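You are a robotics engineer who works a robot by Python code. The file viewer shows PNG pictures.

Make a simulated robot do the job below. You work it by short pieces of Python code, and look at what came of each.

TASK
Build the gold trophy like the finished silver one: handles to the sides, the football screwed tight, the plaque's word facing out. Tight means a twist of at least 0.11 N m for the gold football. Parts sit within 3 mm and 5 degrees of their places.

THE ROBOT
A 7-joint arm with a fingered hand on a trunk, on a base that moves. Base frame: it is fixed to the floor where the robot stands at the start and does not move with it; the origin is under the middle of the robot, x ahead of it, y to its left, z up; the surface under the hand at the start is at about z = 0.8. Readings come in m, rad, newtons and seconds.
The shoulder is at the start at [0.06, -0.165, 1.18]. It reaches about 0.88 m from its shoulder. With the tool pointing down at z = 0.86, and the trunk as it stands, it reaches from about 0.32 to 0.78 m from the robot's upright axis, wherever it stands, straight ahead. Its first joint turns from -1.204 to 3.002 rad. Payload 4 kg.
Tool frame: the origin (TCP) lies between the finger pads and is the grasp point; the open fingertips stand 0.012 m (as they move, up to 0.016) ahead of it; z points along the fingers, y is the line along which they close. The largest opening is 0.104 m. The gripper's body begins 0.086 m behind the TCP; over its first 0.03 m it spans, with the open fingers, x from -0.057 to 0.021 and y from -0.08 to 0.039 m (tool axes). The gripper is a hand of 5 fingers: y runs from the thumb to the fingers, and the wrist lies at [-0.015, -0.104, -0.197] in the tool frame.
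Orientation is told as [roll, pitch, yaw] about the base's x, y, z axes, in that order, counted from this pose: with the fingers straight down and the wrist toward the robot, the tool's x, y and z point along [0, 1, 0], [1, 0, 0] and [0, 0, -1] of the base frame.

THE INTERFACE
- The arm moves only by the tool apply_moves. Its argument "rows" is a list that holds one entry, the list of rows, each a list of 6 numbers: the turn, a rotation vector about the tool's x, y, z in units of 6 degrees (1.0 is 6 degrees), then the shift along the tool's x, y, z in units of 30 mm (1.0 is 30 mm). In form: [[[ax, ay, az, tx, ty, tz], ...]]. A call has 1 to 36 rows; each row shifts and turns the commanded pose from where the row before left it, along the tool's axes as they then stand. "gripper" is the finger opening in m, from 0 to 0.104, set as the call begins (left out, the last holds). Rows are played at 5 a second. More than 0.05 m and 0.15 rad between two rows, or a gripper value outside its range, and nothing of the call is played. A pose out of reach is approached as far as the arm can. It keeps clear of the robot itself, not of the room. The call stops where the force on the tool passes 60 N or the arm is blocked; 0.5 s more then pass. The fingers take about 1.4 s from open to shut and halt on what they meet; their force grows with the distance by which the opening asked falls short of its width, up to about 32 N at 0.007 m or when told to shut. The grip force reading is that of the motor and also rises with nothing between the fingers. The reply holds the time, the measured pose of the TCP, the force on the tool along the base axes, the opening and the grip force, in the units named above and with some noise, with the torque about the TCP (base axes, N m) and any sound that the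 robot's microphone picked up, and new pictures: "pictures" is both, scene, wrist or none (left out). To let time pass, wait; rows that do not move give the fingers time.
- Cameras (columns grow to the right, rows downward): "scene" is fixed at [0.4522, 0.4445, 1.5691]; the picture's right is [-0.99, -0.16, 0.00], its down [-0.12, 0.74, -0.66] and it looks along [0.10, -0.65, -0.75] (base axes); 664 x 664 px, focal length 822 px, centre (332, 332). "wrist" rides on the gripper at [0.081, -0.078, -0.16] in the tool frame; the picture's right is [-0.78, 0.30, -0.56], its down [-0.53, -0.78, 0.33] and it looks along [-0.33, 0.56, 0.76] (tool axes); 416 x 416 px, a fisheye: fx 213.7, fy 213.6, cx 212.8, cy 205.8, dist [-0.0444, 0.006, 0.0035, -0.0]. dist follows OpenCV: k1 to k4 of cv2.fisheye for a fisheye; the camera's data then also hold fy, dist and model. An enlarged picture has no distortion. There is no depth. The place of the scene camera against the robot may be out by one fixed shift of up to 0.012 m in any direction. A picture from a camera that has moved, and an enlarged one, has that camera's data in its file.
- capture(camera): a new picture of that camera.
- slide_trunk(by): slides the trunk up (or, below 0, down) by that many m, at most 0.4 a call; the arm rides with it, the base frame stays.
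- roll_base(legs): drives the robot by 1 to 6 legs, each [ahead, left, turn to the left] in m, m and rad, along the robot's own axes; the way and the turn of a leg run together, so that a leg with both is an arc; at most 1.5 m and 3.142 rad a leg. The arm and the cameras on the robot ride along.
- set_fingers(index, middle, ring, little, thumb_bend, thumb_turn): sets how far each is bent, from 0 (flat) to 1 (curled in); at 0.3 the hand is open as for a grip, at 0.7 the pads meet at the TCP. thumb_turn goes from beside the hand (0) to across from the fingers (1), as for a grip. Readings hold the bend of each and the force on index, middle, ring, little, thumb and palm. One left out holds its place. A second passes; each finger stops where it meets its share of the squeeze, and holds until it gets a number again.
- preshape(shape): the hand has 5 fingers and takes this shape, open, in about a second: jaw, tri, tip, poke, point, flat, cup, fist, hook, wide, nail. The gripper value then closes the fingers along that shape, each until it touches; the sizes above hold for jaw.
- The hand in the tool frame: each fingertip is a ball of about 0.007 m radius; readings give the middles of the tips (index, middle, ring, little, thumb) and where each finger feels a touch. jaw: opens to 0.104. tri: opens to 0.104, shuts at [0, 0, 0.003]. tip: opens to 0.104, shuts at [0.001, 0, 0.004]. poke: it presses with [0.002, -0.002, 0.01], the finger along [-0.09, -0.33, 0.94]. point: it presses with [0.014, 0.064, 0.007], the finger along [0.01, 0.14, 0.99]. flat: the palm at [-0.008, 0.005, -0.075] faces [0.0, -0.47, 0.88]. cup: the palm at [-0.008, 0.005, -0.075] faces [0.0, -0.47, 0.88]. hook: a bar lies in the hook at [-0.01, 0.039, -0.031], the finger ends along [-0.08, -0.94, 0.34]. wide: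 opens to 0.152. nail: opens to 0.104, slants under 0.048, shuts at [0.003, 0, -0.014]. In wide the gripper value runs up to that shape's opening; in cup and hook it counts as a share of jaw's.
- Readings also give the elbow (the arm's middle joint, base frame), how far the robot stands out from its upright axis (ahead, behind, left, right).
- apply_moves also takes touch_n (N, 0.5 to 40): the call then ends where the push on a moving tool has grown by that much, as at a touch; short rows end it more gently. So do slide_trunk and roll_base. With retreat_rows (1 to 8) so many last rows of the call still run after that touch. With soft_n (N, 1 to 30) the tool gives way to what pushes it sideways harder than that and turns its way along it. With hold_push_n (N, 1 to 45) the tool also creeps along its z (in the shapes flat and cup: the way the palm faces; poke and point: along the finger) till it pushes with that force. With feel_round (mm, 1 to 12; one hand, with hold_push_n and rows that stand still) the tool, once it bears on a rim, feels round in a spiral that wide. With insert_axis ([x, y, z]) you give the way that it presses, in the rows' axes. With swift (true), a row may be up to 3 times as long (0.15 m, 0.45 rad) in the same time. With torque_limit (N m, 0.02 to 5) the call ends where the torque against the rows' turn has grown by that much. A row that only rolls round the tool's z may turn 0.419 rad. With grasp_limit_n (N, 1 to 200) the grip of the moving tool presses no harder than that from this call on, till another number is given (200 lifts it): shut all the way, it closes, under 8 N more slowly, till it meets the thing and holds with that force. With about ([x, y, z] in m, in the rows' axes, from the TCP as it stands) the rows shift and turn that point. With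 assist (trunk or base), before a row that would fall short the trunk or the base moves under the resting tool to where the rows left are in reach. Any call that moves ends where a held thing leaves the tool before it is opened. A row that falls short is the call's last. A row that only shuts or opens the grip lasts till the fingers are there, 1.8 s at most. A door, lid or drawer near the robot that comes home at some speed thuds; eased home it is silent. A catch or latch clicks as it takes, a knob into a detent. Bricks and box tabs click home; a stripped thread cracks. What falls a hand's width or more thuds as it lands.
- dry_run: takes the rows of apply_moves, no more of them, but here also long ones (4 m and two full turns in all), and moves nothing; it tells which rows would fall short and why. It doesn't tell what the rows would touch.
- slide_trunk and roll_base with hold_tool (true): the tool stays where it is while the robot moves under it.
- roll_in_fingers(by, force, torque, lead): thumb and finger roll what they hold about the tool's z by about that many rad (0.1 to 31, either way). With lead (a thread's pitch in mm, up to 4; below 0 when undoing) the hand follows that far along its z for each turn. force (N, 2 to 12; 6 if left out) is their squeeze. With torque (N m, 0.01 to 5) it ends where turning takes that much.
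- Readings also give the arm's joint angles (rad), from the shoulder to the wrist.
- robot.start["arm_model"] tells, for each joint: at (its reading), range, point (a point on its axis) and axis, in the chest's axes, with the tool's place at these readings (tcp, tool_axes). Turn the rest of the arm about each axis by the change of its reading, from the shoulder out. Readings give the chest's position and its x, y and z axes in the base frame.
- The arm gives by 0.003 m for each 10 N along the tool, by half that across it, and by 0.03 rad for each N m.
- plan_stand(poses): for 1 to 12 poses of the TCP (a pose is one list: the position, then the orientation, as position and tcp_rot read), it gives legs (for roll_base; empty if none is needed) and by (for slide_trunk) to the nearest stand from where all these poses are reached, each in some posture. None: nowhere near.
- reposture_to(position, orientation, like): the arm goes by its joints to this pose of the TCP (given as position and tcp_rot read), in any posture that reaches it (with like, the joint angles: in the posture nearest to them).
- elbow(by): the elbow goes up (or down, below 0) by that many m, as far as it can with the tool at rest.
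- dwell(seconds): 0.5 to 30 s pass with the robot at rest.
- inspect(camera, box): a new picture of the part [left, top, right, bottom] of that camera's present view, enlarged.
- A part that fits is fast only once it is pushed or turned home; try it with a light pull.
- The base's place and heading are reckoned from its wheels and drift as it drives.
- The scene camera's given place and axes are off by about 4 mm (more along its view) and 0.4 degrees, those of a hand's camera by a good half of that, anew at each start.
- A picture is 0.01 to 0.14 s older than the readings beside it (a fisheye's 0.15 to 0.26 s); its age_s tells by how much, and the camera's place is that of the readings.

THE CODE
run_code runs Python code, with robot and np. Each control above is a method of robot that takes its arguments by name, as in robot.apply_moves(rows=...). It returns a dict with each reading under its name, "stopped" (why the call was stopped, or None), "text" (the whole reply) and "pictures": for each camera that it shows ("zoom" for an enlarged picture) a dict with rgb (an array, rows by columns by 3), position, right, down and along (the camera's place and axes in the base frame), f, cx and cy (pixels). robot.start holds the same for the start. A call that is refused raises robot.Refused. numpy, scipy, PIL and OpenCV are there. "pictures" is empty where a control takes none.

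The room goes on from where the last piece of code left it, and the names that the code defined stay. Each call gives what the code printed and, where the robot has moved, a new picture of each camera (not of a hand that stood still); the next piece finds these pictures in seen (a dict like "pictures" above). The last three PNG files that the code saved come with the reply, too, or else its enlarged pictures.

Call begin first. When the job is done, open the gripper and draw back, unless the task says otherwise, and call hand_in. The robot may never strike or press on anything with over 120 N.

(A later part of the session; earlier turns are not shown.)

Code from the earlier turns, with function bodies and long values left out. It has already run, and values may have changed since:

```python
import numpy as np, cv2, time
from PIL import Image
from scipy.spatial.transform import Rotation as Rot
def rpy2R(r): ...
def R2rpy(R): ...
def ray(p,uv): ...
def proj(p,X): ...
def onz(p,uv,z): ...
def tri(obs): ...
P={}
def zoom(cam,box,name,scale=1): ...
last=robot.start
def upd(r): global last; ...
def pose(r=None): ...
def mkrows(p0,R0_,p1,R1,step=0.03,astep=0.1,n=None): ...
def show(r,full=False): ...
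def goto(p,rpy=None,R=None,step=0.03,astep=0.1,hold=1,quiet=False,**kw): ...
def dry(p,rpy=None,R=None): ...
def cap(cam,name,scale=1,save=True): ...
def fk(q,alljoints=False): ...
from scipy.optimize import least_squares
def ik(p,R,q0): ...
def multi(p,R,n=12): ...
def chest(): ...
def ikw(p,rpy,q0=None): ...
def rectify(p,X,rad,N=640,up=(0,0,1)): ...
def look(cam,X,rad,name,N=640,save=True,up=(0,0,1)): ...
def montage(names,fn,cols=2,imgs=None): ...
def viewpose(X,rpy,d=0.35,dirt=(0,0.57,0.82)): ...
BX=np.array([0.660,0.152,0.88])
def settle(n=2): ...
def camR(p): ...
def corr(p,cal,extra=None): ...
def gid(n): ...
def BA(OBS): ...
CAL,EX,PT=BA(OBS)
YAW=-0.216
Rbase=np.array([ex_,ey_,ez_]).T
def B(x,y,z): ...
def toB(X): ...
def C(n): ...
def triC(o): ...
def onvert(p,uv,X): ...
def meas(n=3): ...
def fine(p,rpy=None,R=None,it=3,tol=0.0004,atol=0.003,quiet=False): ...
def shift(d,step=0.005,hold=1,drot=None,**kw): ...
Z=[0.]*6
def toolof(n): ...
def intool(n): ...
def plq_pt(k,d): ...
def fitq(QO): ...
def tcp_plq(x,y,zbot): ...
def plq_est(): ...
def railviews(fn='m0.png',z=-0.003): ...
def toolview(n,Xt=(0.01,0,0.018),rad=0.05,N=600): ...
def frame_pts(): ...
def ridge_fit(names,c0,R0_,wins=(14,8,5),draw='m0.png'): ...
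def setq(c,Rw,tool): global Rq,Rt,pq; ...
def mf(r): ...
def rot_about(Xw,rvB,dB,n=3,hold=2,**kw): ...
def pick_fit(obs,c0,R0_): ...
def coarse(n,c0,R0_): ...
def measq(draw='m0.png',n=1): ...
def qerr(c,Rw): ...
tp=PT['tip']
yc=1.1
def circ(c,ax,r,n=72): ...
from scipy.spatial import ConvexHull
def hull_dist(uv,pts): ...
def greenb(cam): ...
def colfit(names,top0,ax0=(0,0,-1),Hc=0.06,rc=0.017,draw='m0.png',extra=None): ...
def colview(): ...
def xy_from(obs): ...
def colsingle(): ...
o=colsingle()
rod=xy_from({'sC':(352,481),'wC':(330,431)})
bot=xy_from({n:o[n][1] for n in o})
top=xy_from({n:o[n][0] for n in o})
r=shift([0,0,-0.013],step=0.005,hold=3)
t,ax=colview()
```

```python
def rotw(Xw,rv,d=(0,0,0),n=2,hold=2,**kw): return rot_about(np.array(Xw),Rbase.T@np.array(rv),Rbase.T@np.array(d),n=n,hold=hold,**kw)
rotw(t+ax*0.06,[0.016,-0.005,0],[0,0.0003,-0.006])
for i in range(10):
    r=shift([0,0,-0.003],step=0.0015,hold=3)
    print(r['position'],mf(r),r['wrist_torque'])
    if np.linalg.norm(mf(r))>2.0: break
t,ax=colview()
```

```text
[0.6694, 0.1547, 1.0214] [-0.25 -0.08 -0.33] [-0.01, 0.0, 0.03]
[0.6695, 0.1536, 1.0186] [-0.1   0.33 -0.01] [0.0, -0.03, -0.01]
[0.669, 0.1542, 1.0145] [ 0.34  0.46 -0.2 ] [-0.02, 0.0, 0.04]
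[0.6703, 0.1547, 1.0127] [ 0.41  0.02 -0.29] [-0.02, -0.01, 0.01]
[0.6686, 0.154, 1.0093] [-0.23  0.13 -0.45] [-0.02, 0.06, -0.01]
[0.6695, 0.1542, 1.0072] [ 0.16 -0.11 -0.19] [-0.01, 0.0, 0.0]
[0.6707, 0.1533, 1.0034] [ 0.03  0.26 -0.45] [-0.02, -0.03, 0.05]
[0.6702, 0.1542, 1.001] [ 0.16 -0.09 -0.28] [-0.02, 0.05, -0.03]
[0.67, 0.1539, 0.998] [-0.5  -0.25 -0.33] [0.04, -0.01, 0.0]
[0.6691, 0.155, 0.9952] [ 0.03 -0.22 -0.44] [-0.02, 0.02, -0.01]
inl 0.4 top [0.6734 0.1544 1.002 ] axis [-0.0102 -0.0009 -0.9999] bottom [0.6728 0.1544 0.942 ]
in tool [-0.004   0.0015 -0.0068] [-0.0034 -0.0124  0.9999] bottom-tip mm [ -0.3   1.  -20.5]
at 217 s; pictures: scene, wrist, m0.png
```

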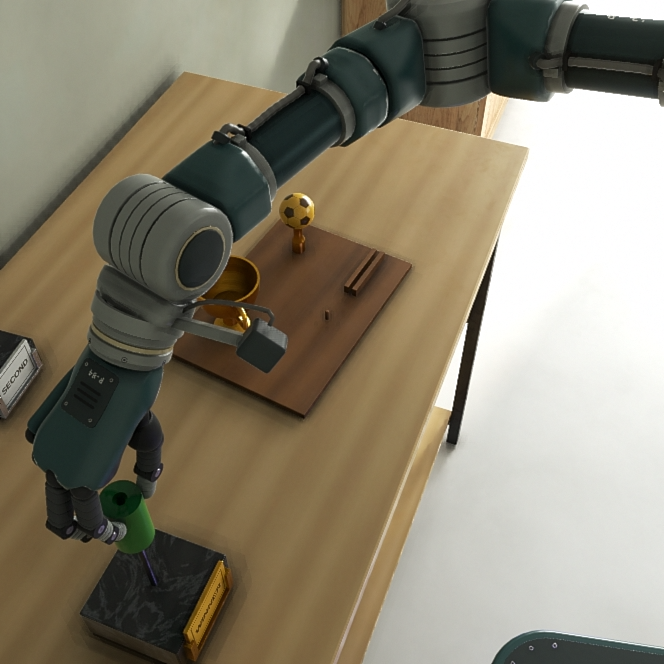

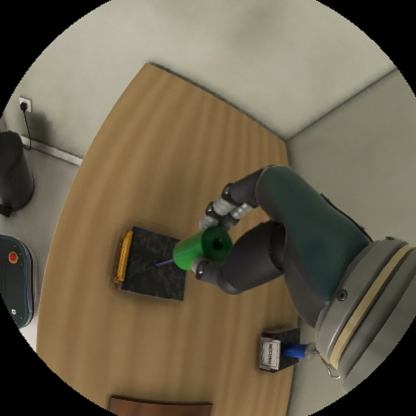

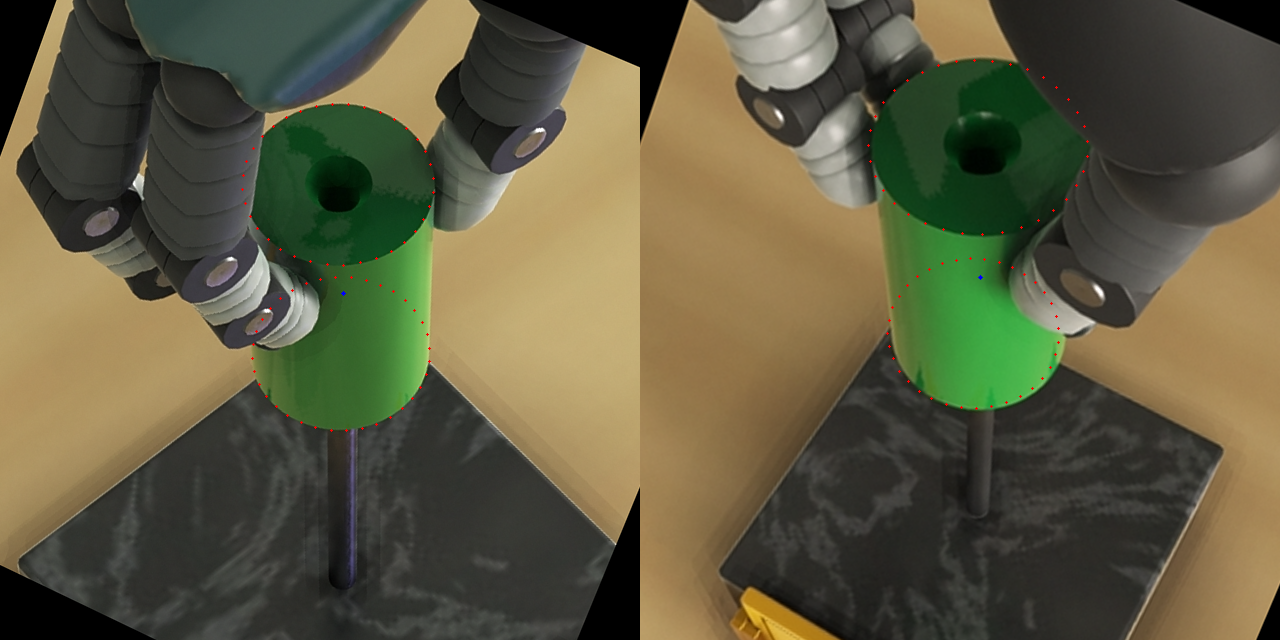

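```python
def slide_down(zend,big=0.008,small=0.002,zslow=None,fz=2.0,F0=np.array([0,0,-0.25]),maxit=40):
    dxy=np.zeros(2)
    for i in range(maxit):
        z=last['position'][2];dz=big if z-big>zslow else small
        r=shift([dxy[0],dxy[1],-dz],step=0.003,hold=3);F=mf(r)-F0
        print(r['position'],F.round(2),r['finger forces'])
        dxy=np.clip(F[:2]*0.00025,-0.0008,0.0008)*(np.linalg.norm(F[:2])>0.7)
        if F[2]>fz or np.linalg.norm(F[:2])>5 or r['finger forces'][5]>0.6 or r['position'][2]<zend: break
    return r
slide_down(0.888,zslow=0.902)
p,R=pose();X=p+R@[0,0,0.0]
look('scene',X,0.09,'a',N=600,save=False);look('wrist',X,0.09,'b',N=600,save=False);montage(['a','b'],'m0.png')
```

```text
[0.6693, 0.1546, 0.9876] [-0.07  0.03 -0.05] [6.6, 7.6, 0.0, 0.0, 13.9, 0.0]
[0.6697, 0.1547, 0.9791] [ 0.09  0.13 -0.16] [6.7, 7.6, 0.0, 0.1, 13.6, 0.0]
[0.6697, 0.1538, 0.9704] [ 0.17  0.49 -0.35] [6.6, 7.6, 0.0, 0.0, 13.8, 0.0]
[0.6692, 0.1555, 0.9625] [ 0.09  0.05 -0.06] [6.6, 7.6, 0.1, 0.0, 13.7, 0.0]
[0.67, 0.1545, 0.9549] [ 0.07 -0.35 -0.17] [6.4, 7.4, 0.1, 0.1, 14.1, 0.0]
[0.6699, 0.1556, 0.948] [ 0.27 -1.09  0.04] [6.0, 7.2, 0.0, 0.0, 14.5, 0.0]
[0.6698, 0.1549, 0.9388] [-0.31 -0.23 -0.2 ] [6.6, 7.7, 0.0, 0.1, 13.8, 0.1]
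[0.6698, 0.1539, 0.9289] [-0.03  0.1  -0.38] [5.7, 8.3, 0.0, 0.1, 14.3, 0.0]
[0.6699, 0.154, 0.9213] [-0.04 -0.84 -0.08] [5.5, 7.5, 0.0, 0.0, 13.9, 0.1]
[0.6699, 0.1532, 0.9135] [-0.69 -0.81 -0.19] [5.6, 7.5, 0.0, 0.0, 13.7, 0.1]
[0.6695, 0.1541, 0.9058] [ 0.03 -0.26 -0.2 ] [5.3, 7.7, 0.0, 0.0, 13.4, 0.0]
[0.6698, 0.1543, 0.9036] [-0.55 -0.48 -0.25] [5.2, 7.6, 0.1, 0.0, 13.7, 0.0]
[0.6693, 0.1528, 0.9017] [-0.33 -0.21 -0.21] [5.2, 7.8, 0.1, 0.1, 13.6, 0.0]
[0.6703, 0.1537, 0.8995] [-0.27 -0.25  0.2 ] [5.4, 8.1, 0.0, 0.0, 14.1, 0.0]
[0.6692, 0.1545, 0.8976] [-0.3  -0.13 -0.08] [5.3, 7.9, 0.0, 0.0, 14.1, 0.0]
[0.6693, 0.1545, 0.8973] [ 0.16 -0.02  2.11] [5.8, 7.8, 0.0, 0.0, 13.6, 0.1]
at 236 s; pictures: scene, wrist, m0.png
```

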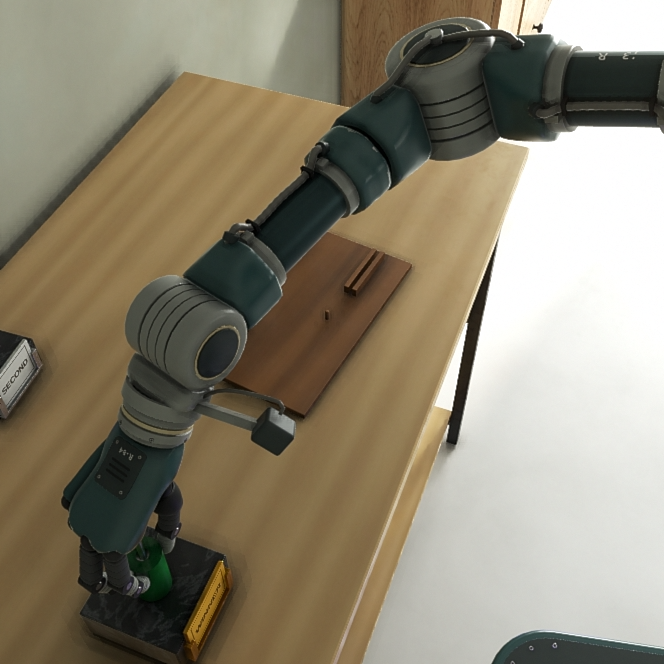

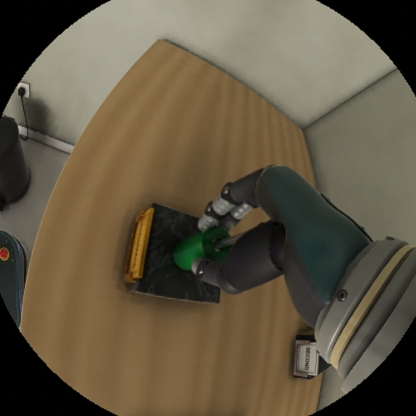

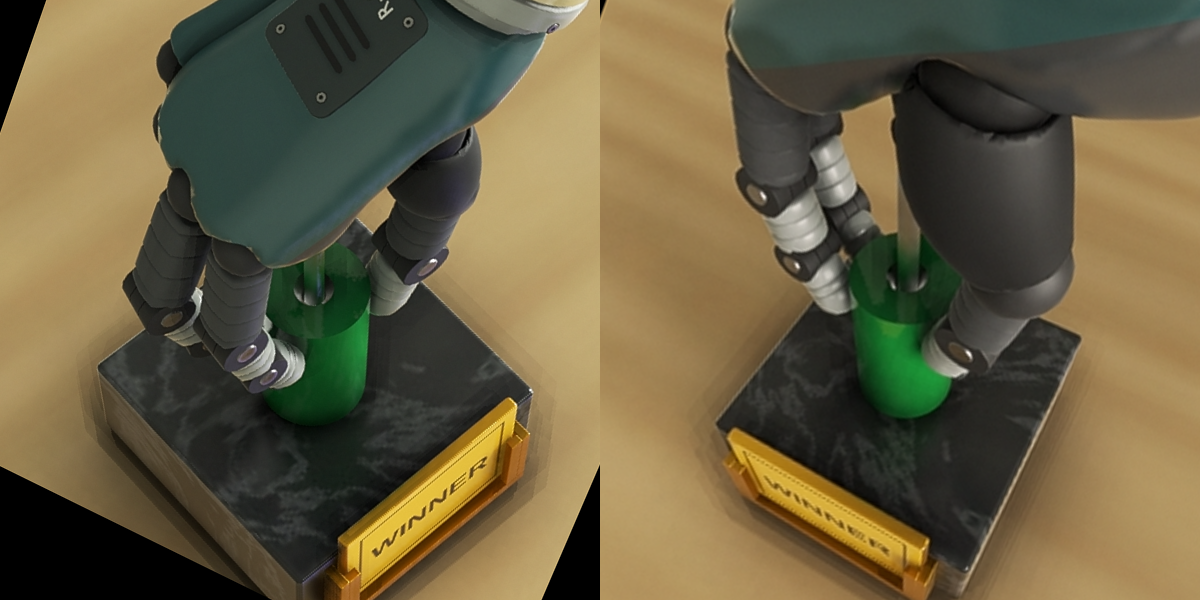

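```python
r=upd(robot.apply_moves(rows=[[Z]*6],gripper=0.052));print(r['opening'],r['finger forces'],mf(r))
r=shift([0,0,0.11],step=0.008,touch_n=4);show(r)
goto([0.66,0.03,1.03],[0,0,0.9],step=0.02,hold=3)
look('scene',BX,0.09,'a',N=600,save=False);look('wrist',BX,0.09,'b',N=600,save=False);montage(['a','b'],'m0.png')
colfit(['a','b'],np.array([tp[0],tp[1],0.902]),draw=None,extra=[tp])
```

```text
0.0521 [0.1, 0.0, 0.1, 0.0, 0.1, 0.1] [0.02 0.24 0.75]
t 243.3 pos [0.6704, 0.1522, 1.0061] rot [0.006, -0.013, 1.098] F [-0.3, 0.1, -0.2] T [0.0, 0.0, 0.01] open 0.0521 gf 0.0 stop None
t 245.4 pos [0.6592, 0.0332, 1.0306] rot [0.001, -0.004, 0.9] F [-0.9, -0.5, 0.4] T [-0.04, 0.02, -0.01] open 0.0521 gf 0.0 stop None
inl 0.34 top [0.674  0.1541 0.9022] axis [-0.0452 -0.0359 -0.9983] bottom [0.6712 0.1519 0.8423]
at 245 s; pictures: scene, wrist, m0.png
```

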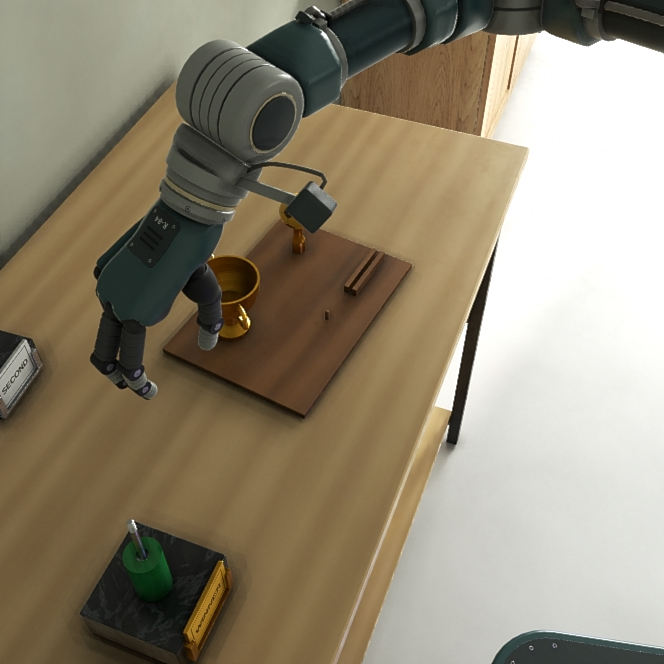

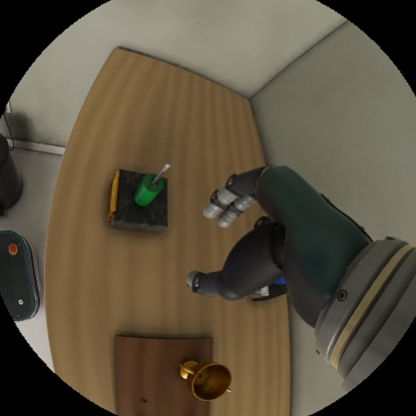

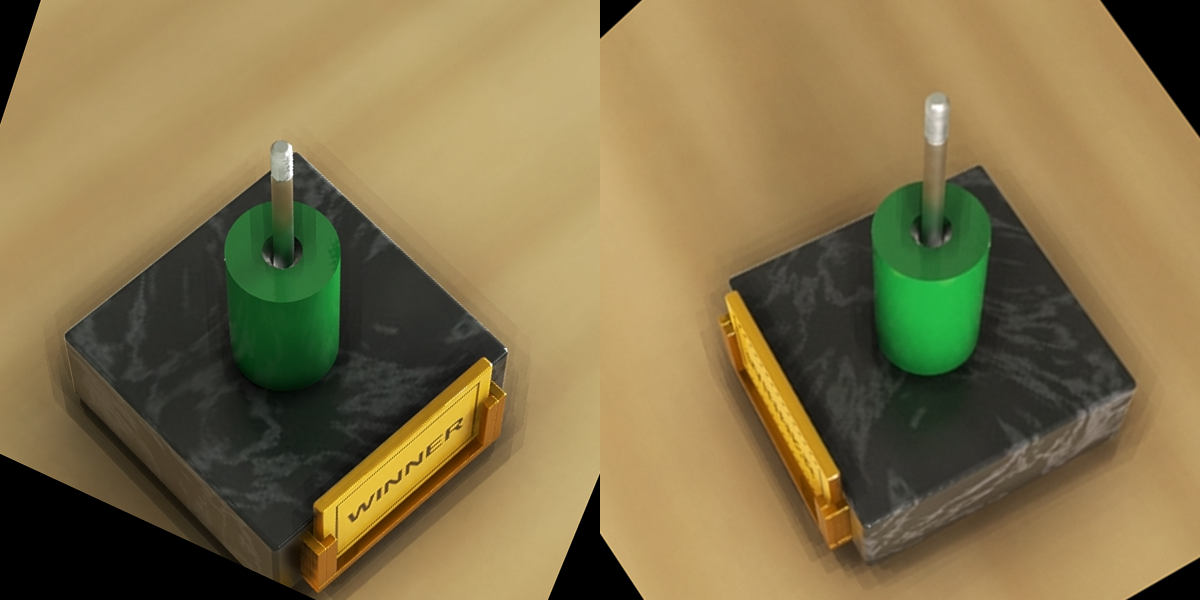

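```python
ext={'wcup0':(125,411,49,257),'wcup1':(111,393,48,241),'wcup2':(96,384,52,265),'scup':(114,386,67,260)}
foot={'wcup0':(197,334,None,373),'wcup1':(183,320,None,373),'wcup2':(172,309,None,373),'scup':(179,322,None,397)}
def fitcirc(ext,x0):
    def f(x):
        r=[]
        for n,e in ext.items():
            uv=proj(C(n),circ(x[:3],np.array([0,0,1.]),x[3],360));m=(uv[:,0].min(),uv[:,0].max(),uv[:,1].min(),uv[:,1].max())
            r+=[a-b for a,b in zip(m,e) if b is not None]
        return np.array(r)
    s=least_squares(f,x0,x_scale=0.001,diff_step=1e-4);print(s.x,np.abs(s.fun).max());return s.x
rim=fitcirc(ext,[0.686,-0.196,0.89,0.042]);ft=fitcirc(foot,[0.686,-0.196,0.813,0.022])
hA=triC({'wcup0':(450,241),'wcup1':(453,137),'wcup2':(368,61),'scup':(200,48)});hB=triC({'wcup0':(102,87),'wcup1':(46,169),'wcup2':(91,293),'scup':(298,305)})
print(hA,hB,(hB[0]-hA[0]),'yaw',-np.arctan2(*(hB[0]-hA[0])[:2]))
hA2=triC({'wcup0':(447,291),'wcup1':(451,189)});hB2=triC({'wcup1':(55,221),'wcup2':(99,332),'scup':(304,366)});print(hA2,hB2,-np.arctan2(*(hB2[0]-hA2[0])[:2]))
print(triC({'wcup1':(110,165),'wcup2':(144,255),'scup':(285,272)}))
```

```text
[ 0.6863 -0.1956  0.8938  0.0399] 2.1094681456230546
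[ 0.6865 -0.1955  0.8142  0.0223] 1.0248460750977983
(array([ 0.7191, -0.243 ,  0.8878]), array([0.0011, 0.0006, 0.0012, 0.0008])) (array([ 0.6535, -0.1483,  0.8884]), array([0.0005, 0.001 , 0.0014, 0.0026])) [-0.0655  0.0947  0.0006] yaw 0.6055268296871381
(array([ 0.7202, -0.2445,  0.868 ]), array([0.0007, 0.0007])) (array([ 0.6535, -0.1479,  0.8669]), array([0.0004, 0.001 , 0.0006])) 0.6038623728732682
(array([ 0.6633, -0.1628,  0.8869]), array([0.0006, 0.001 , 0.0006]))
at 245 s; pictures: none, as the robot has not moved
```

```python
ux,uy=0.6864,-0.1956;yu=0.605
goto([ux,uy,0.98],[0,0,yu],gripper=0.104,step=0.025)
goto([ux,uy,0.925],[0,0,yu],step=0.015);fine([ux,uy,0.92],[0,0,yu],it=1,tol=0.0012,atol=0.008)
goto([ux,uy,0.886],[0,0,yu],step=0.007,touch_n=3);fine([ux,uy,0.886],[0,0,yu],it=1,tol=0.0012,atol=0.008)
print(last['fingertips'])
X=[ux,uy,0.875]
look('scene',X,0.08,'a',N=600,save=False);look('wrist',X,0.08,'b',N=600,save=False);montage(['a','b'],'m0.png')
```

```text
t 248.1 pos [0.6872, -0.1978, 0.9804] rot [0.003, 0.003, 0.609] F [0.1, 0.7, 0.1] T [0.01, 0.02, 0.02] open 0.103 gf 0.1 stop None
t 249.2 pos [0.687, -0.197, 0.9239] rot [-0.007, 0.002, 0.601] F [-0.6, -0.2, 0.4] T [0.03, 0.01, 0.02] open 0.103 gf 0.1 stop None
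fine 1 err mm [0.7 0.1 0.5] rot [-0.0008 -0.0006 -0.002 ] F [0.2, 0.4, 0.0] ff [0.1, 0.0, 0.0, 0.0, 0.1, 0.1]
t 254.1 pos [0.6861, -0.1959, 0.8857] rot [0.001, 0.0, 0.607] F [0.1, -0.2, -0.7] T [0.03, 0.02, -0.01] open 0.103 gf 0.1 stop None
fine 0 err mm [0.4 0.4 0.2] rot [-0.0006  0.0008  0.001 ] F [-0.6, -0.3, -1.0] ff [0.0, 0.0, 0.0, 0.1, 0.1, 0.0]
[[0.0096, 0.0537, 0.0047], [-0.0091, 0.06, 0.0038], [-0.0255, -0.0069, -0.0554], [-0.037, -0.0076, -0.0616], [-0.0002, -0.0604, 0.0025]]
at 255 s; pictures: scene, wrist, m0.png
```

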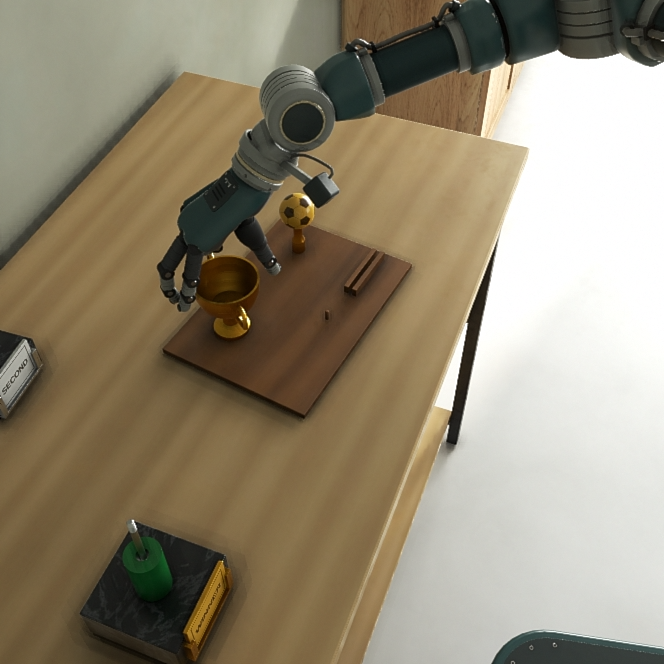

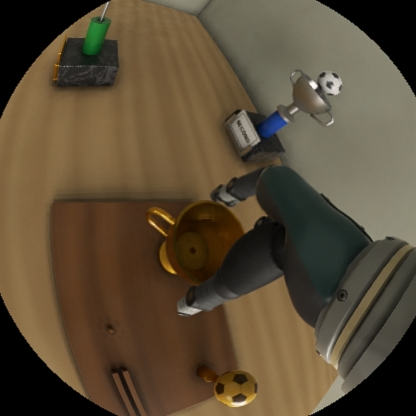

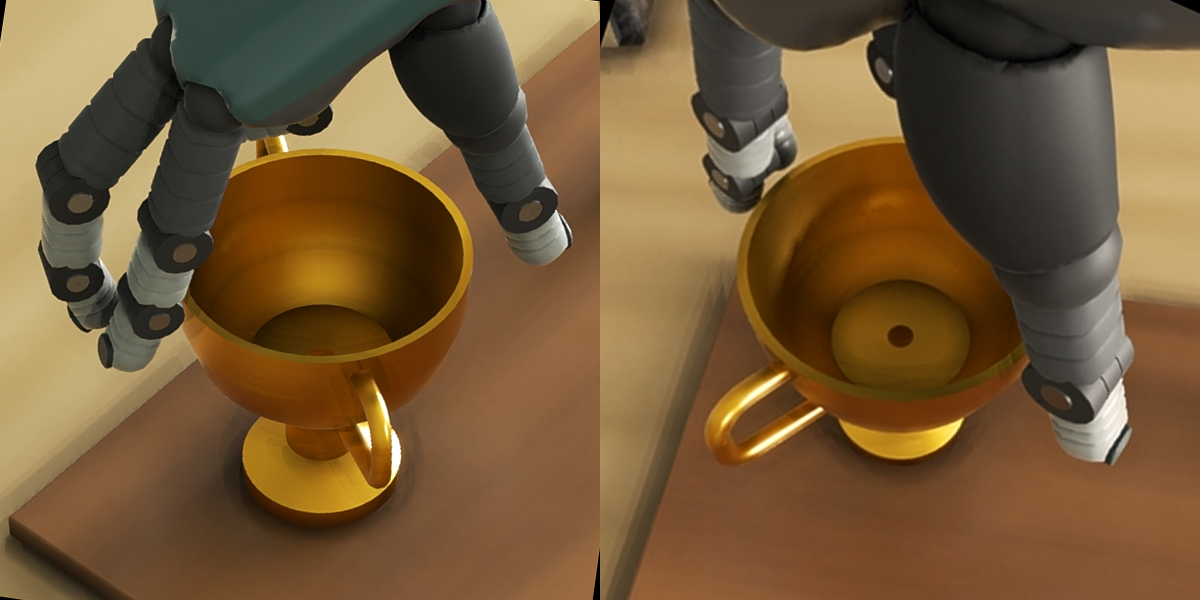

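```python
r=upd(robot.apply_moves(rows=[[Z]*3],gripper=0.088,grasp_limit_n=6));print(r['opening'],r['finger forces'])
r=upd(robot.apply_moves(rows=[[Z]*8],gripper=0.0,grasp_limit_n=6));print(r['opening'],r['finger forces'],r.get('touch'),mf(r))
r=upd(robot.apply_moves(rows=[[Z]*4],gripper=0.0,grasp_limit_n=13));print(r['position'],r['opening'],r['finger forces'],r.get('touch'),r['fingertips'],mf(r))
if r['finger forces'][4]>5 and min(r['finger forces'][:2])>2:
    r=shift([0,0,0.016],step=0.004,hold=3);print(mf(r));r=shift([0,0,0.05],step=0.012,hold=4);show(r);print(r['finger forces'],r['touch'],mf(r))
p,R=meas(1);X=p+R@[0,0,0.03]
look('scene',X,0.08,'sU0',N=600,save=False);look('wrist',X,0.08,'wU0',N=600,save=False);montage(['sU0','wU0'],'m0.png')
```

```text
0.0878 [0.0, 0.0, 0.1, 0.0, 0.1, 0.1]
0.0731 [2.9, 2.3, 0.0, 0.0, 4.9, 0.0] [[0.007, 0.0375, 0.0044], [-0.0079, 0.0378, 0.0036], None, None, [-0.0011, -0.0383, 0.0022]] [ 0.07 -0.06 -0.01]
[0.686, -0.1954, 0.8856] 0.0705 [6.2, 5.5, 0.0, 0.1, 11.6, 0.1] [[0.0079, 0.0367, 0.0041], [-0.0078, 0.0384, 0.0036], None, None, [-0.0007, -0.0389, 0.0032]] [[0.0095, 0.0404, 0.0043], [-0.009, 0.0424, 0.0038], [-0.0254, -0.005, -0.0647], [-0.0374, -0.0054, -0.0707], [-0.0001, -0.0446, 0.0029]] [ 0.16 -0.15  0.29]
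[-0.02  0.13 -0.48]
t 263.3 pos [0.6867, -0.1953, 0.9525] rot [0.0, 0.0, 0.605] F [-0.4, 0.6, -0.5] T [0.03, -0.02, -0.02] open 0.0716 gf 12.9 stop None
[6.6, 5.6, 0.0, 0.0, 11.8, 0.0] [[0.0081, 0.0374, 0.0036], [-0.0086, 0.0379, 0.003], None, None, [-0.0004, -0.039, 0.0023]] [ 0.36  0.05 -0.64]
at 264 s; pictures: scene, wrist, m0.png
```

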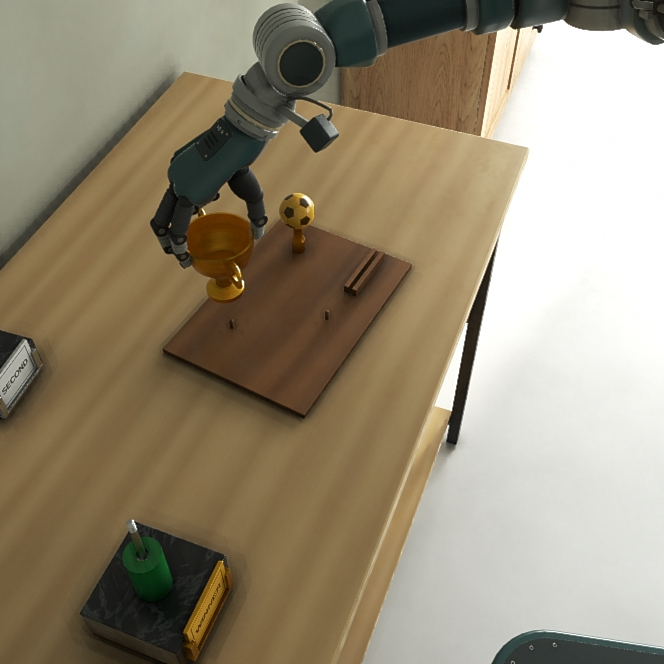

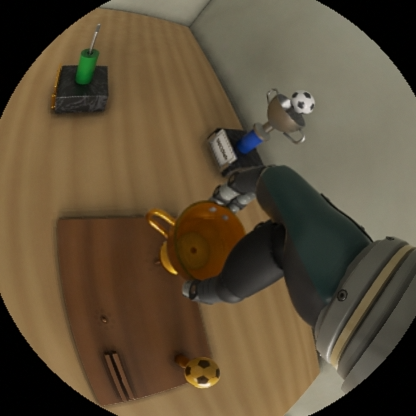

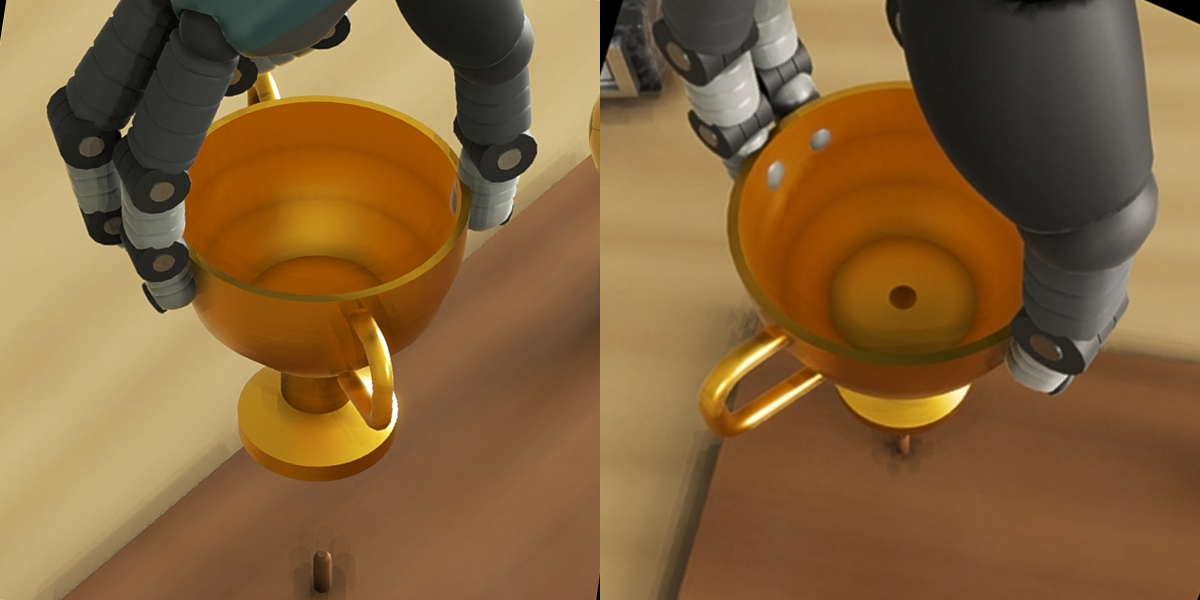

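```python
goto([ux,uy+0.01,1.085],[0,0,yu],step=0.02)
dry([tp[0],tp[1],1.085],[0,0,0.9])
goto([tp[0],tp[1],1.085],[0,0,0.9],step=0.02);goto([tp[0],tp[1],1.075],[0,0,0.9],step=0.005,hold=3);print(last['joint angles'],last['finger forces'],last['touch'])
def cupview(z=0.05,rad=0.08):
    p,R=meas(1);X=p+R@[0,0,z]
    look('scene',X,rad,'sU',N=700,save=False);look('wrist',X,rad,'wU',N=700,save=False)
    Image.fromarray(P['sU']['rgb']).save('m0.png');Image.fromarray(P['wU']['rgb']).save('m1.png')
cupview()
```

```text
t 265.4 pos [0.686, -0.1856, 1.086] rot [0.001, 0.0, 0.606] F [-0.6, 0.2, -1.4] T [0.0, 0.0, 0.03] open 0.0716 gf 12.6 stop None
every row is in reach
fingertips at the last pose, as now bent (base frame): [[0.693, 0.191, 1.079], [0.708, 0.181, 1.079], [0.692, 0.134, 1.148], [0.7, 0.126, 1.153], [0.647, 0.119, 1.08]]
t 269.6 pos [0.6744, 0.1538, 1.0812] rot [0.0, -0.002, 0.895] F [-0.2, 0.1, 0.1] T [-0.01, 0.0, -0.01] open 0.0717 gf 13.8 stop None
t 270.8 pos [0.6732, 0.1519, 1.0769] rot [-0.002, 0.003, 0.903] F [-0.9, -0.6, -0.4] T [-0.01, 0.03, -0.01] open 0.0709 gf 13.6 stop None
[1.503, 0.45, -1.408, 1.597, 1.349, -1.082, 0.262] [6.8, 6.2, 0.0, 0.1, 12.0, 0.0] [[0.0065, 0.037, 0.0038], [-0.0078, 0.0381, 0.0045], None, None, [-0.0015, -0.0387, 0.003]]
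at 271 s; pictures: scene, wrist, m0.png, m1.png
```

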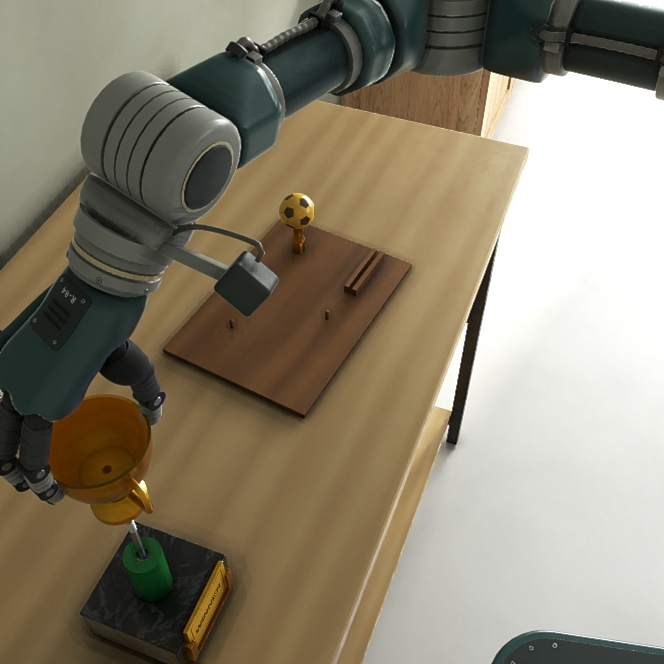

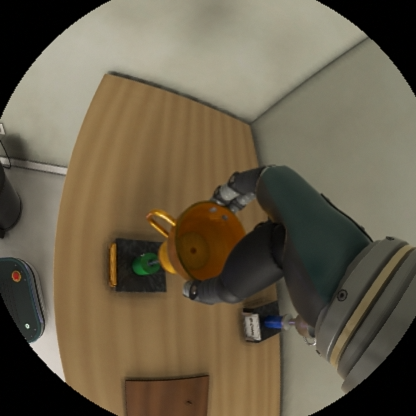

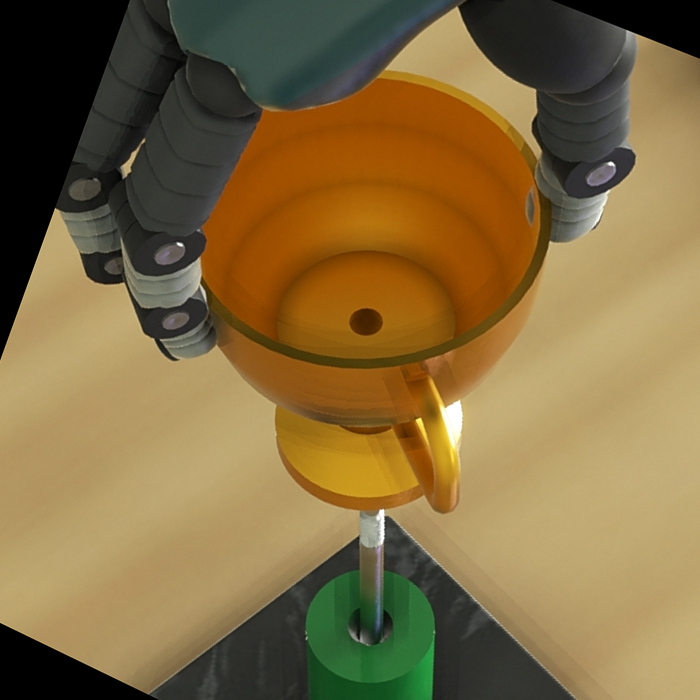

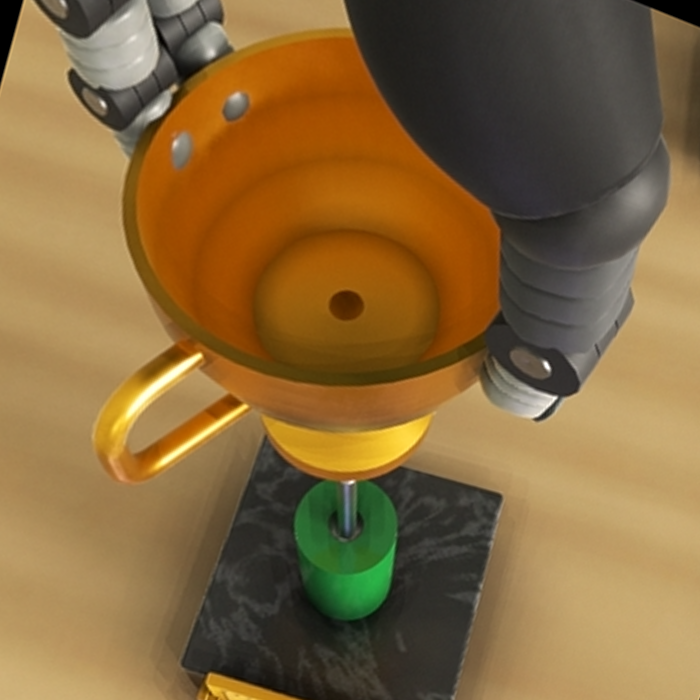

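```python
rod=xy_from({'sU':(372,520),'wU':(348,490)});fo=xy_from({'sU':(369,425),'wU':(349,410)});ho=xy_from({'sU':(366,321),'wU':(346,305)})
print(rod,(fo-rod)*1000,(ho-rod)*1000,triC({'sU':(366,321),'wU':(346,305)}))
e=(fo+ho)/2-rod
r=shift([-e[0],-e[1],-0.027],step=0.005,hold=3);show(r)
cupview(0.06,0.06)
```

```text
[0.6738 0.1525] [ 1.1116 -0.2165] [1.455  0.4734] (array([0.675 , 0.1528, 1.0422]), array([0.0005, 0.0005]))
t 273.0 pos [0.6724, 0.1539, 1.0498] rot [-0.002, 0.003, 0.903] F [-0.6, -0.5, -1.0] T [-0.02, 0.0, 0.0] open 0.0709 gf 13.5 stop None
at 273 s; pictures: scene, wrist, m0.png, m1.png
```

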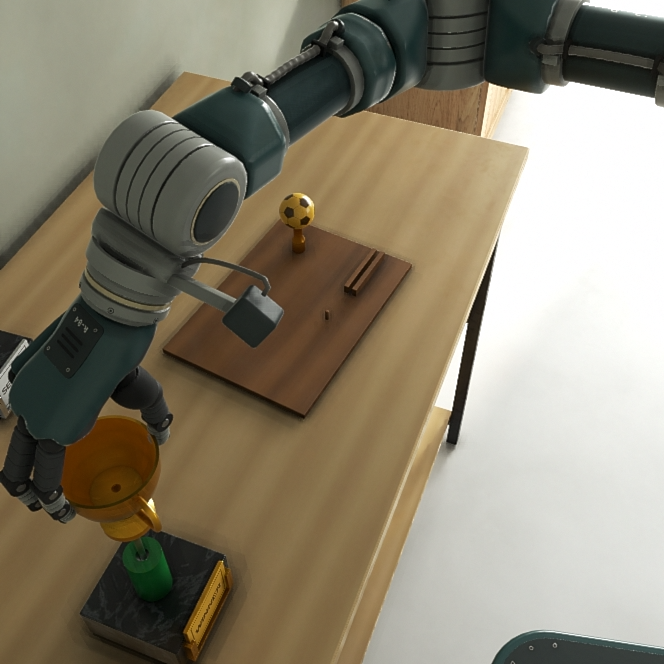

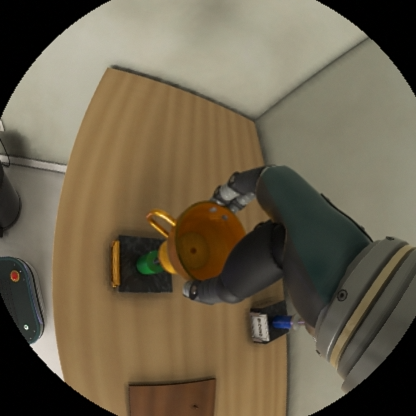

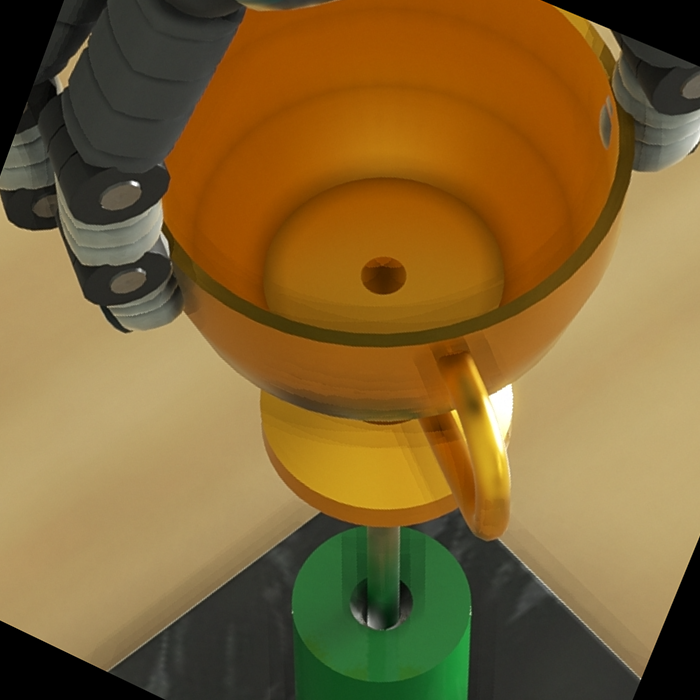

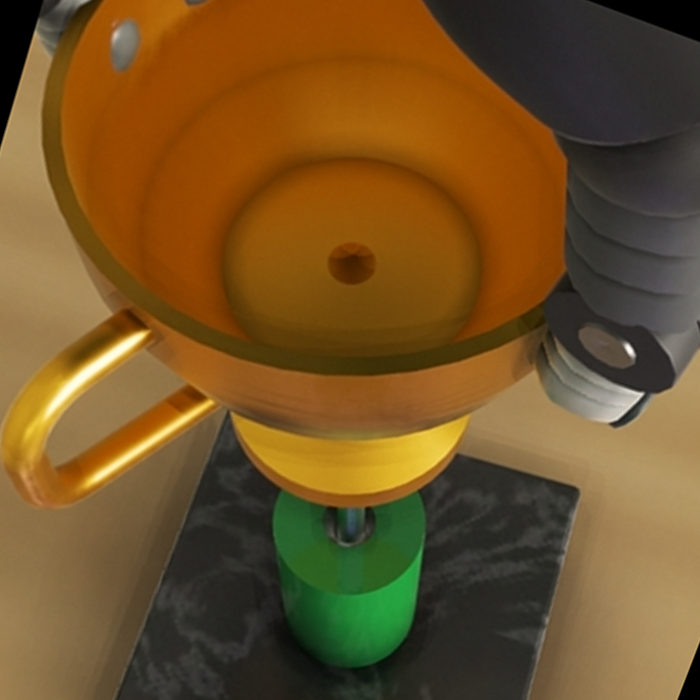

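```python
F0c=np.array([0,0,-0.6])
slide_down(1.022,big=0.003,zslow=0.9,F0=F0c,fz=1.5)
print(last['touch']);cupview(0.06,0.06)
```

```text
[0.6725, 0.1519, 1.0463] [ 0.19  0.32 -0.03] [6.9, 6.0, 0.0, 0.0, 12.0, 0.0]
[0.6722, 0.1546, 1.0439] [ 0.09 -0.03 -0.08] [6.2, 5.9, 0.0, 0.0, 12.1, 0.0]
[0.6722, 0.1516, 1.0413] [-0.03 -0.35 -0.22] [6.3, 5.9, 0.0, 0.0, 11.9, 0.1]
[0.6728, 0.1537, 1.0378] [ 0.2   0.07 -0.09] [6.7, 5.8, 0.0, 0.0, 11.7, 0.0]
[0.6724, 0.1541, 1.0349] [ 0.28  0.   -0.16] [6.5, 6.1, 0.1, 0.0, 12.0, 0.0]
[0.672, 0.153, 1.0315] [ 0.06 -0.21  0.21] [6.4, 6.1, 0.0, 0.1, 12.0, 0.0]
[0.673, 0.1547, 1.0288] [-0.14 -0.11  0.15] [6.5, 6.0, 0.1, 0.0, 12.0, 0.0]
[0.6723, 0.1539, 1.0256] [ 0.16 -0.12 -0.07] [5.9, 5.8, 0.1, 0.1, 11.2, 0.1]
[0.6724, 0.1529, 1.0231] [-0.07 -0.4   0.11] [6.0, 5.7, 0.0, 0.1, 11.2, 0.1]
[0.674, 0.1536, 1.0209] [ 0.03 -0.05 -0.19] [6.7, 5.8, 0.0, 0.0, 11.9, 0.0]
[[0.0073, 0.037, 0.0035], [-0.008, 0.0375, 0.0038], None, None, [-0.0006, -0.0398, 0.0027]]
at 283 s; pictures: scene, wrist, m0.png, m1.png
```

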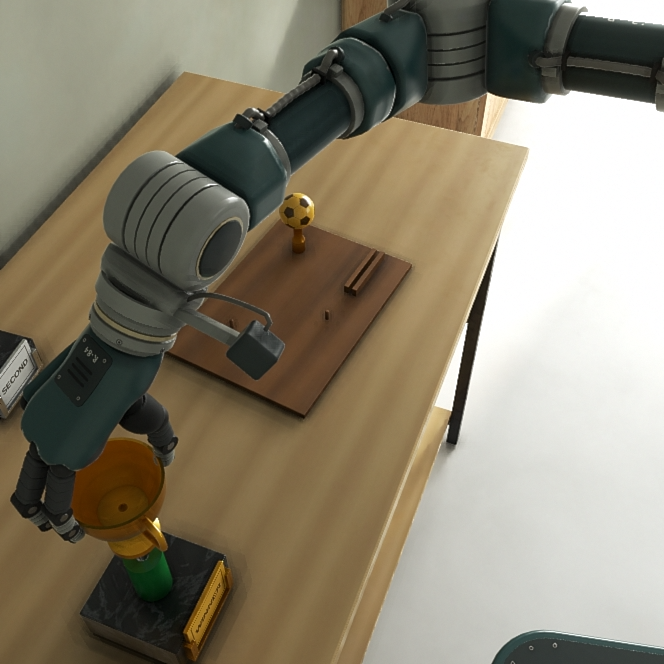

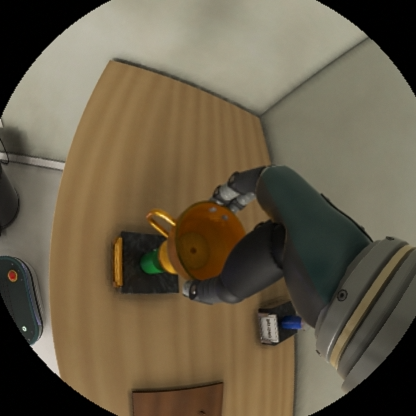

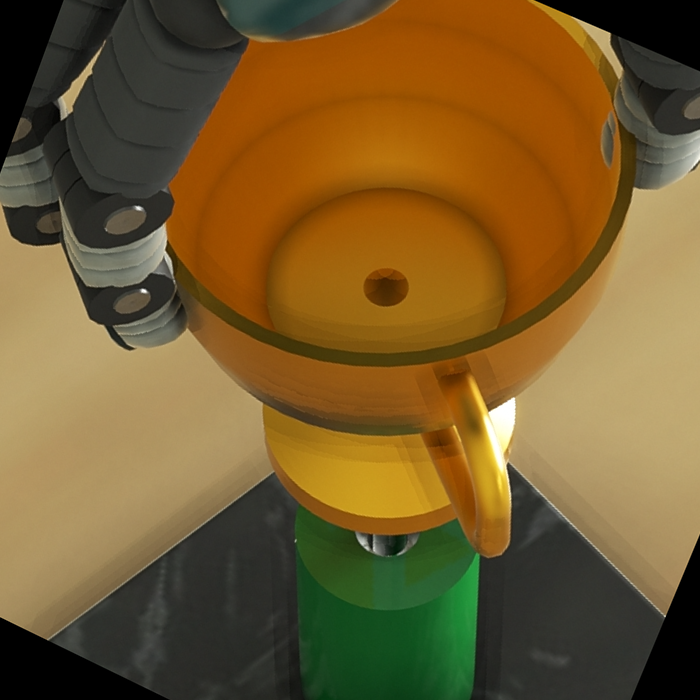

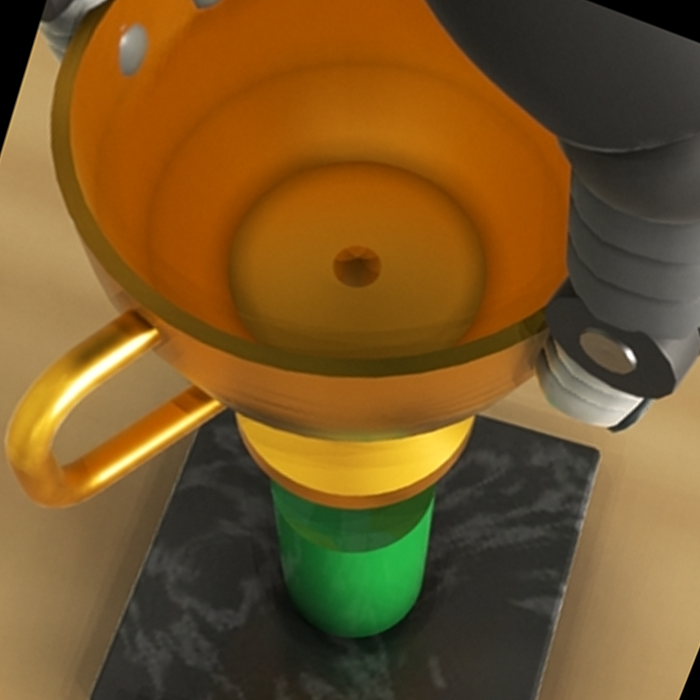

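```python
ctr=np.array([0.6727,0.1535])
dry([ctr[0],ctr[1],1.02],[0,0,YAW])
for y in np.linspace(0.9,YAW,6)[1:]:
    r=goto([ctr[0],ctr[1],1.018],[0,0,y],astep=0.05,hold=3,quiet=True);F=mf(r)-F0c
    print(r['position'],r['tcp_rot'],F.round(2),r['finger forces'])
    if np.linalg.norm(F)>4: break
print(last['joint angles'])
cupview(0.03,0.085)
```

```text
every row is in reach
fingertips at the last pose, as now bent (base frame): [[0.713, 0.153, 1.014], [0.71, 0.135, 1.014], [0.66, 0.129, 1.084], [0.657, 0.118, 1.089], [0.628, 0.163, 1.016]]
[0.6711, 0.1538, 1.0164] [0.007, 0.002, 0.677] [0.09 0.22 0.17] [6.7, 6.0, 0.0, 0.0, 11.8, 0.0]
[0.672, 0.1524, 1.0188] [-0.002, 0.0, 0.453] [0.34 0.06 0.02] [6.4, 5.9, 0.0, 0.0, 11.7, 0.0]
[0.6732, 0.1535, 1.0174] [-0.005, -0.001, 0.23] [ 0.15 -0.12 -0.21] [6.0, 5.8, 0.0, 0.1, 11.1, 0.1]
[0.6722, 0.1536, 1.0184] [0.004, 0.002, 0.008] [ 0.12 -0.13 -0.1 ] [6.8, 6.0, 0.0, 0.0, 12.1, 0.0]
[0.6743, 0.1532, 1.0162] [0.002, 0.002, -0.213] [ 0.26 -0.05 -0.07] [6.3, 6.3, 0.1, 0.1, 11.6, 0.1]
[1.424, 0.244, -1.496, 1.628, 0.782, -1.618, 1.559]
at 292 s; pictures: scene, wrist, m0.png, m1.png
```

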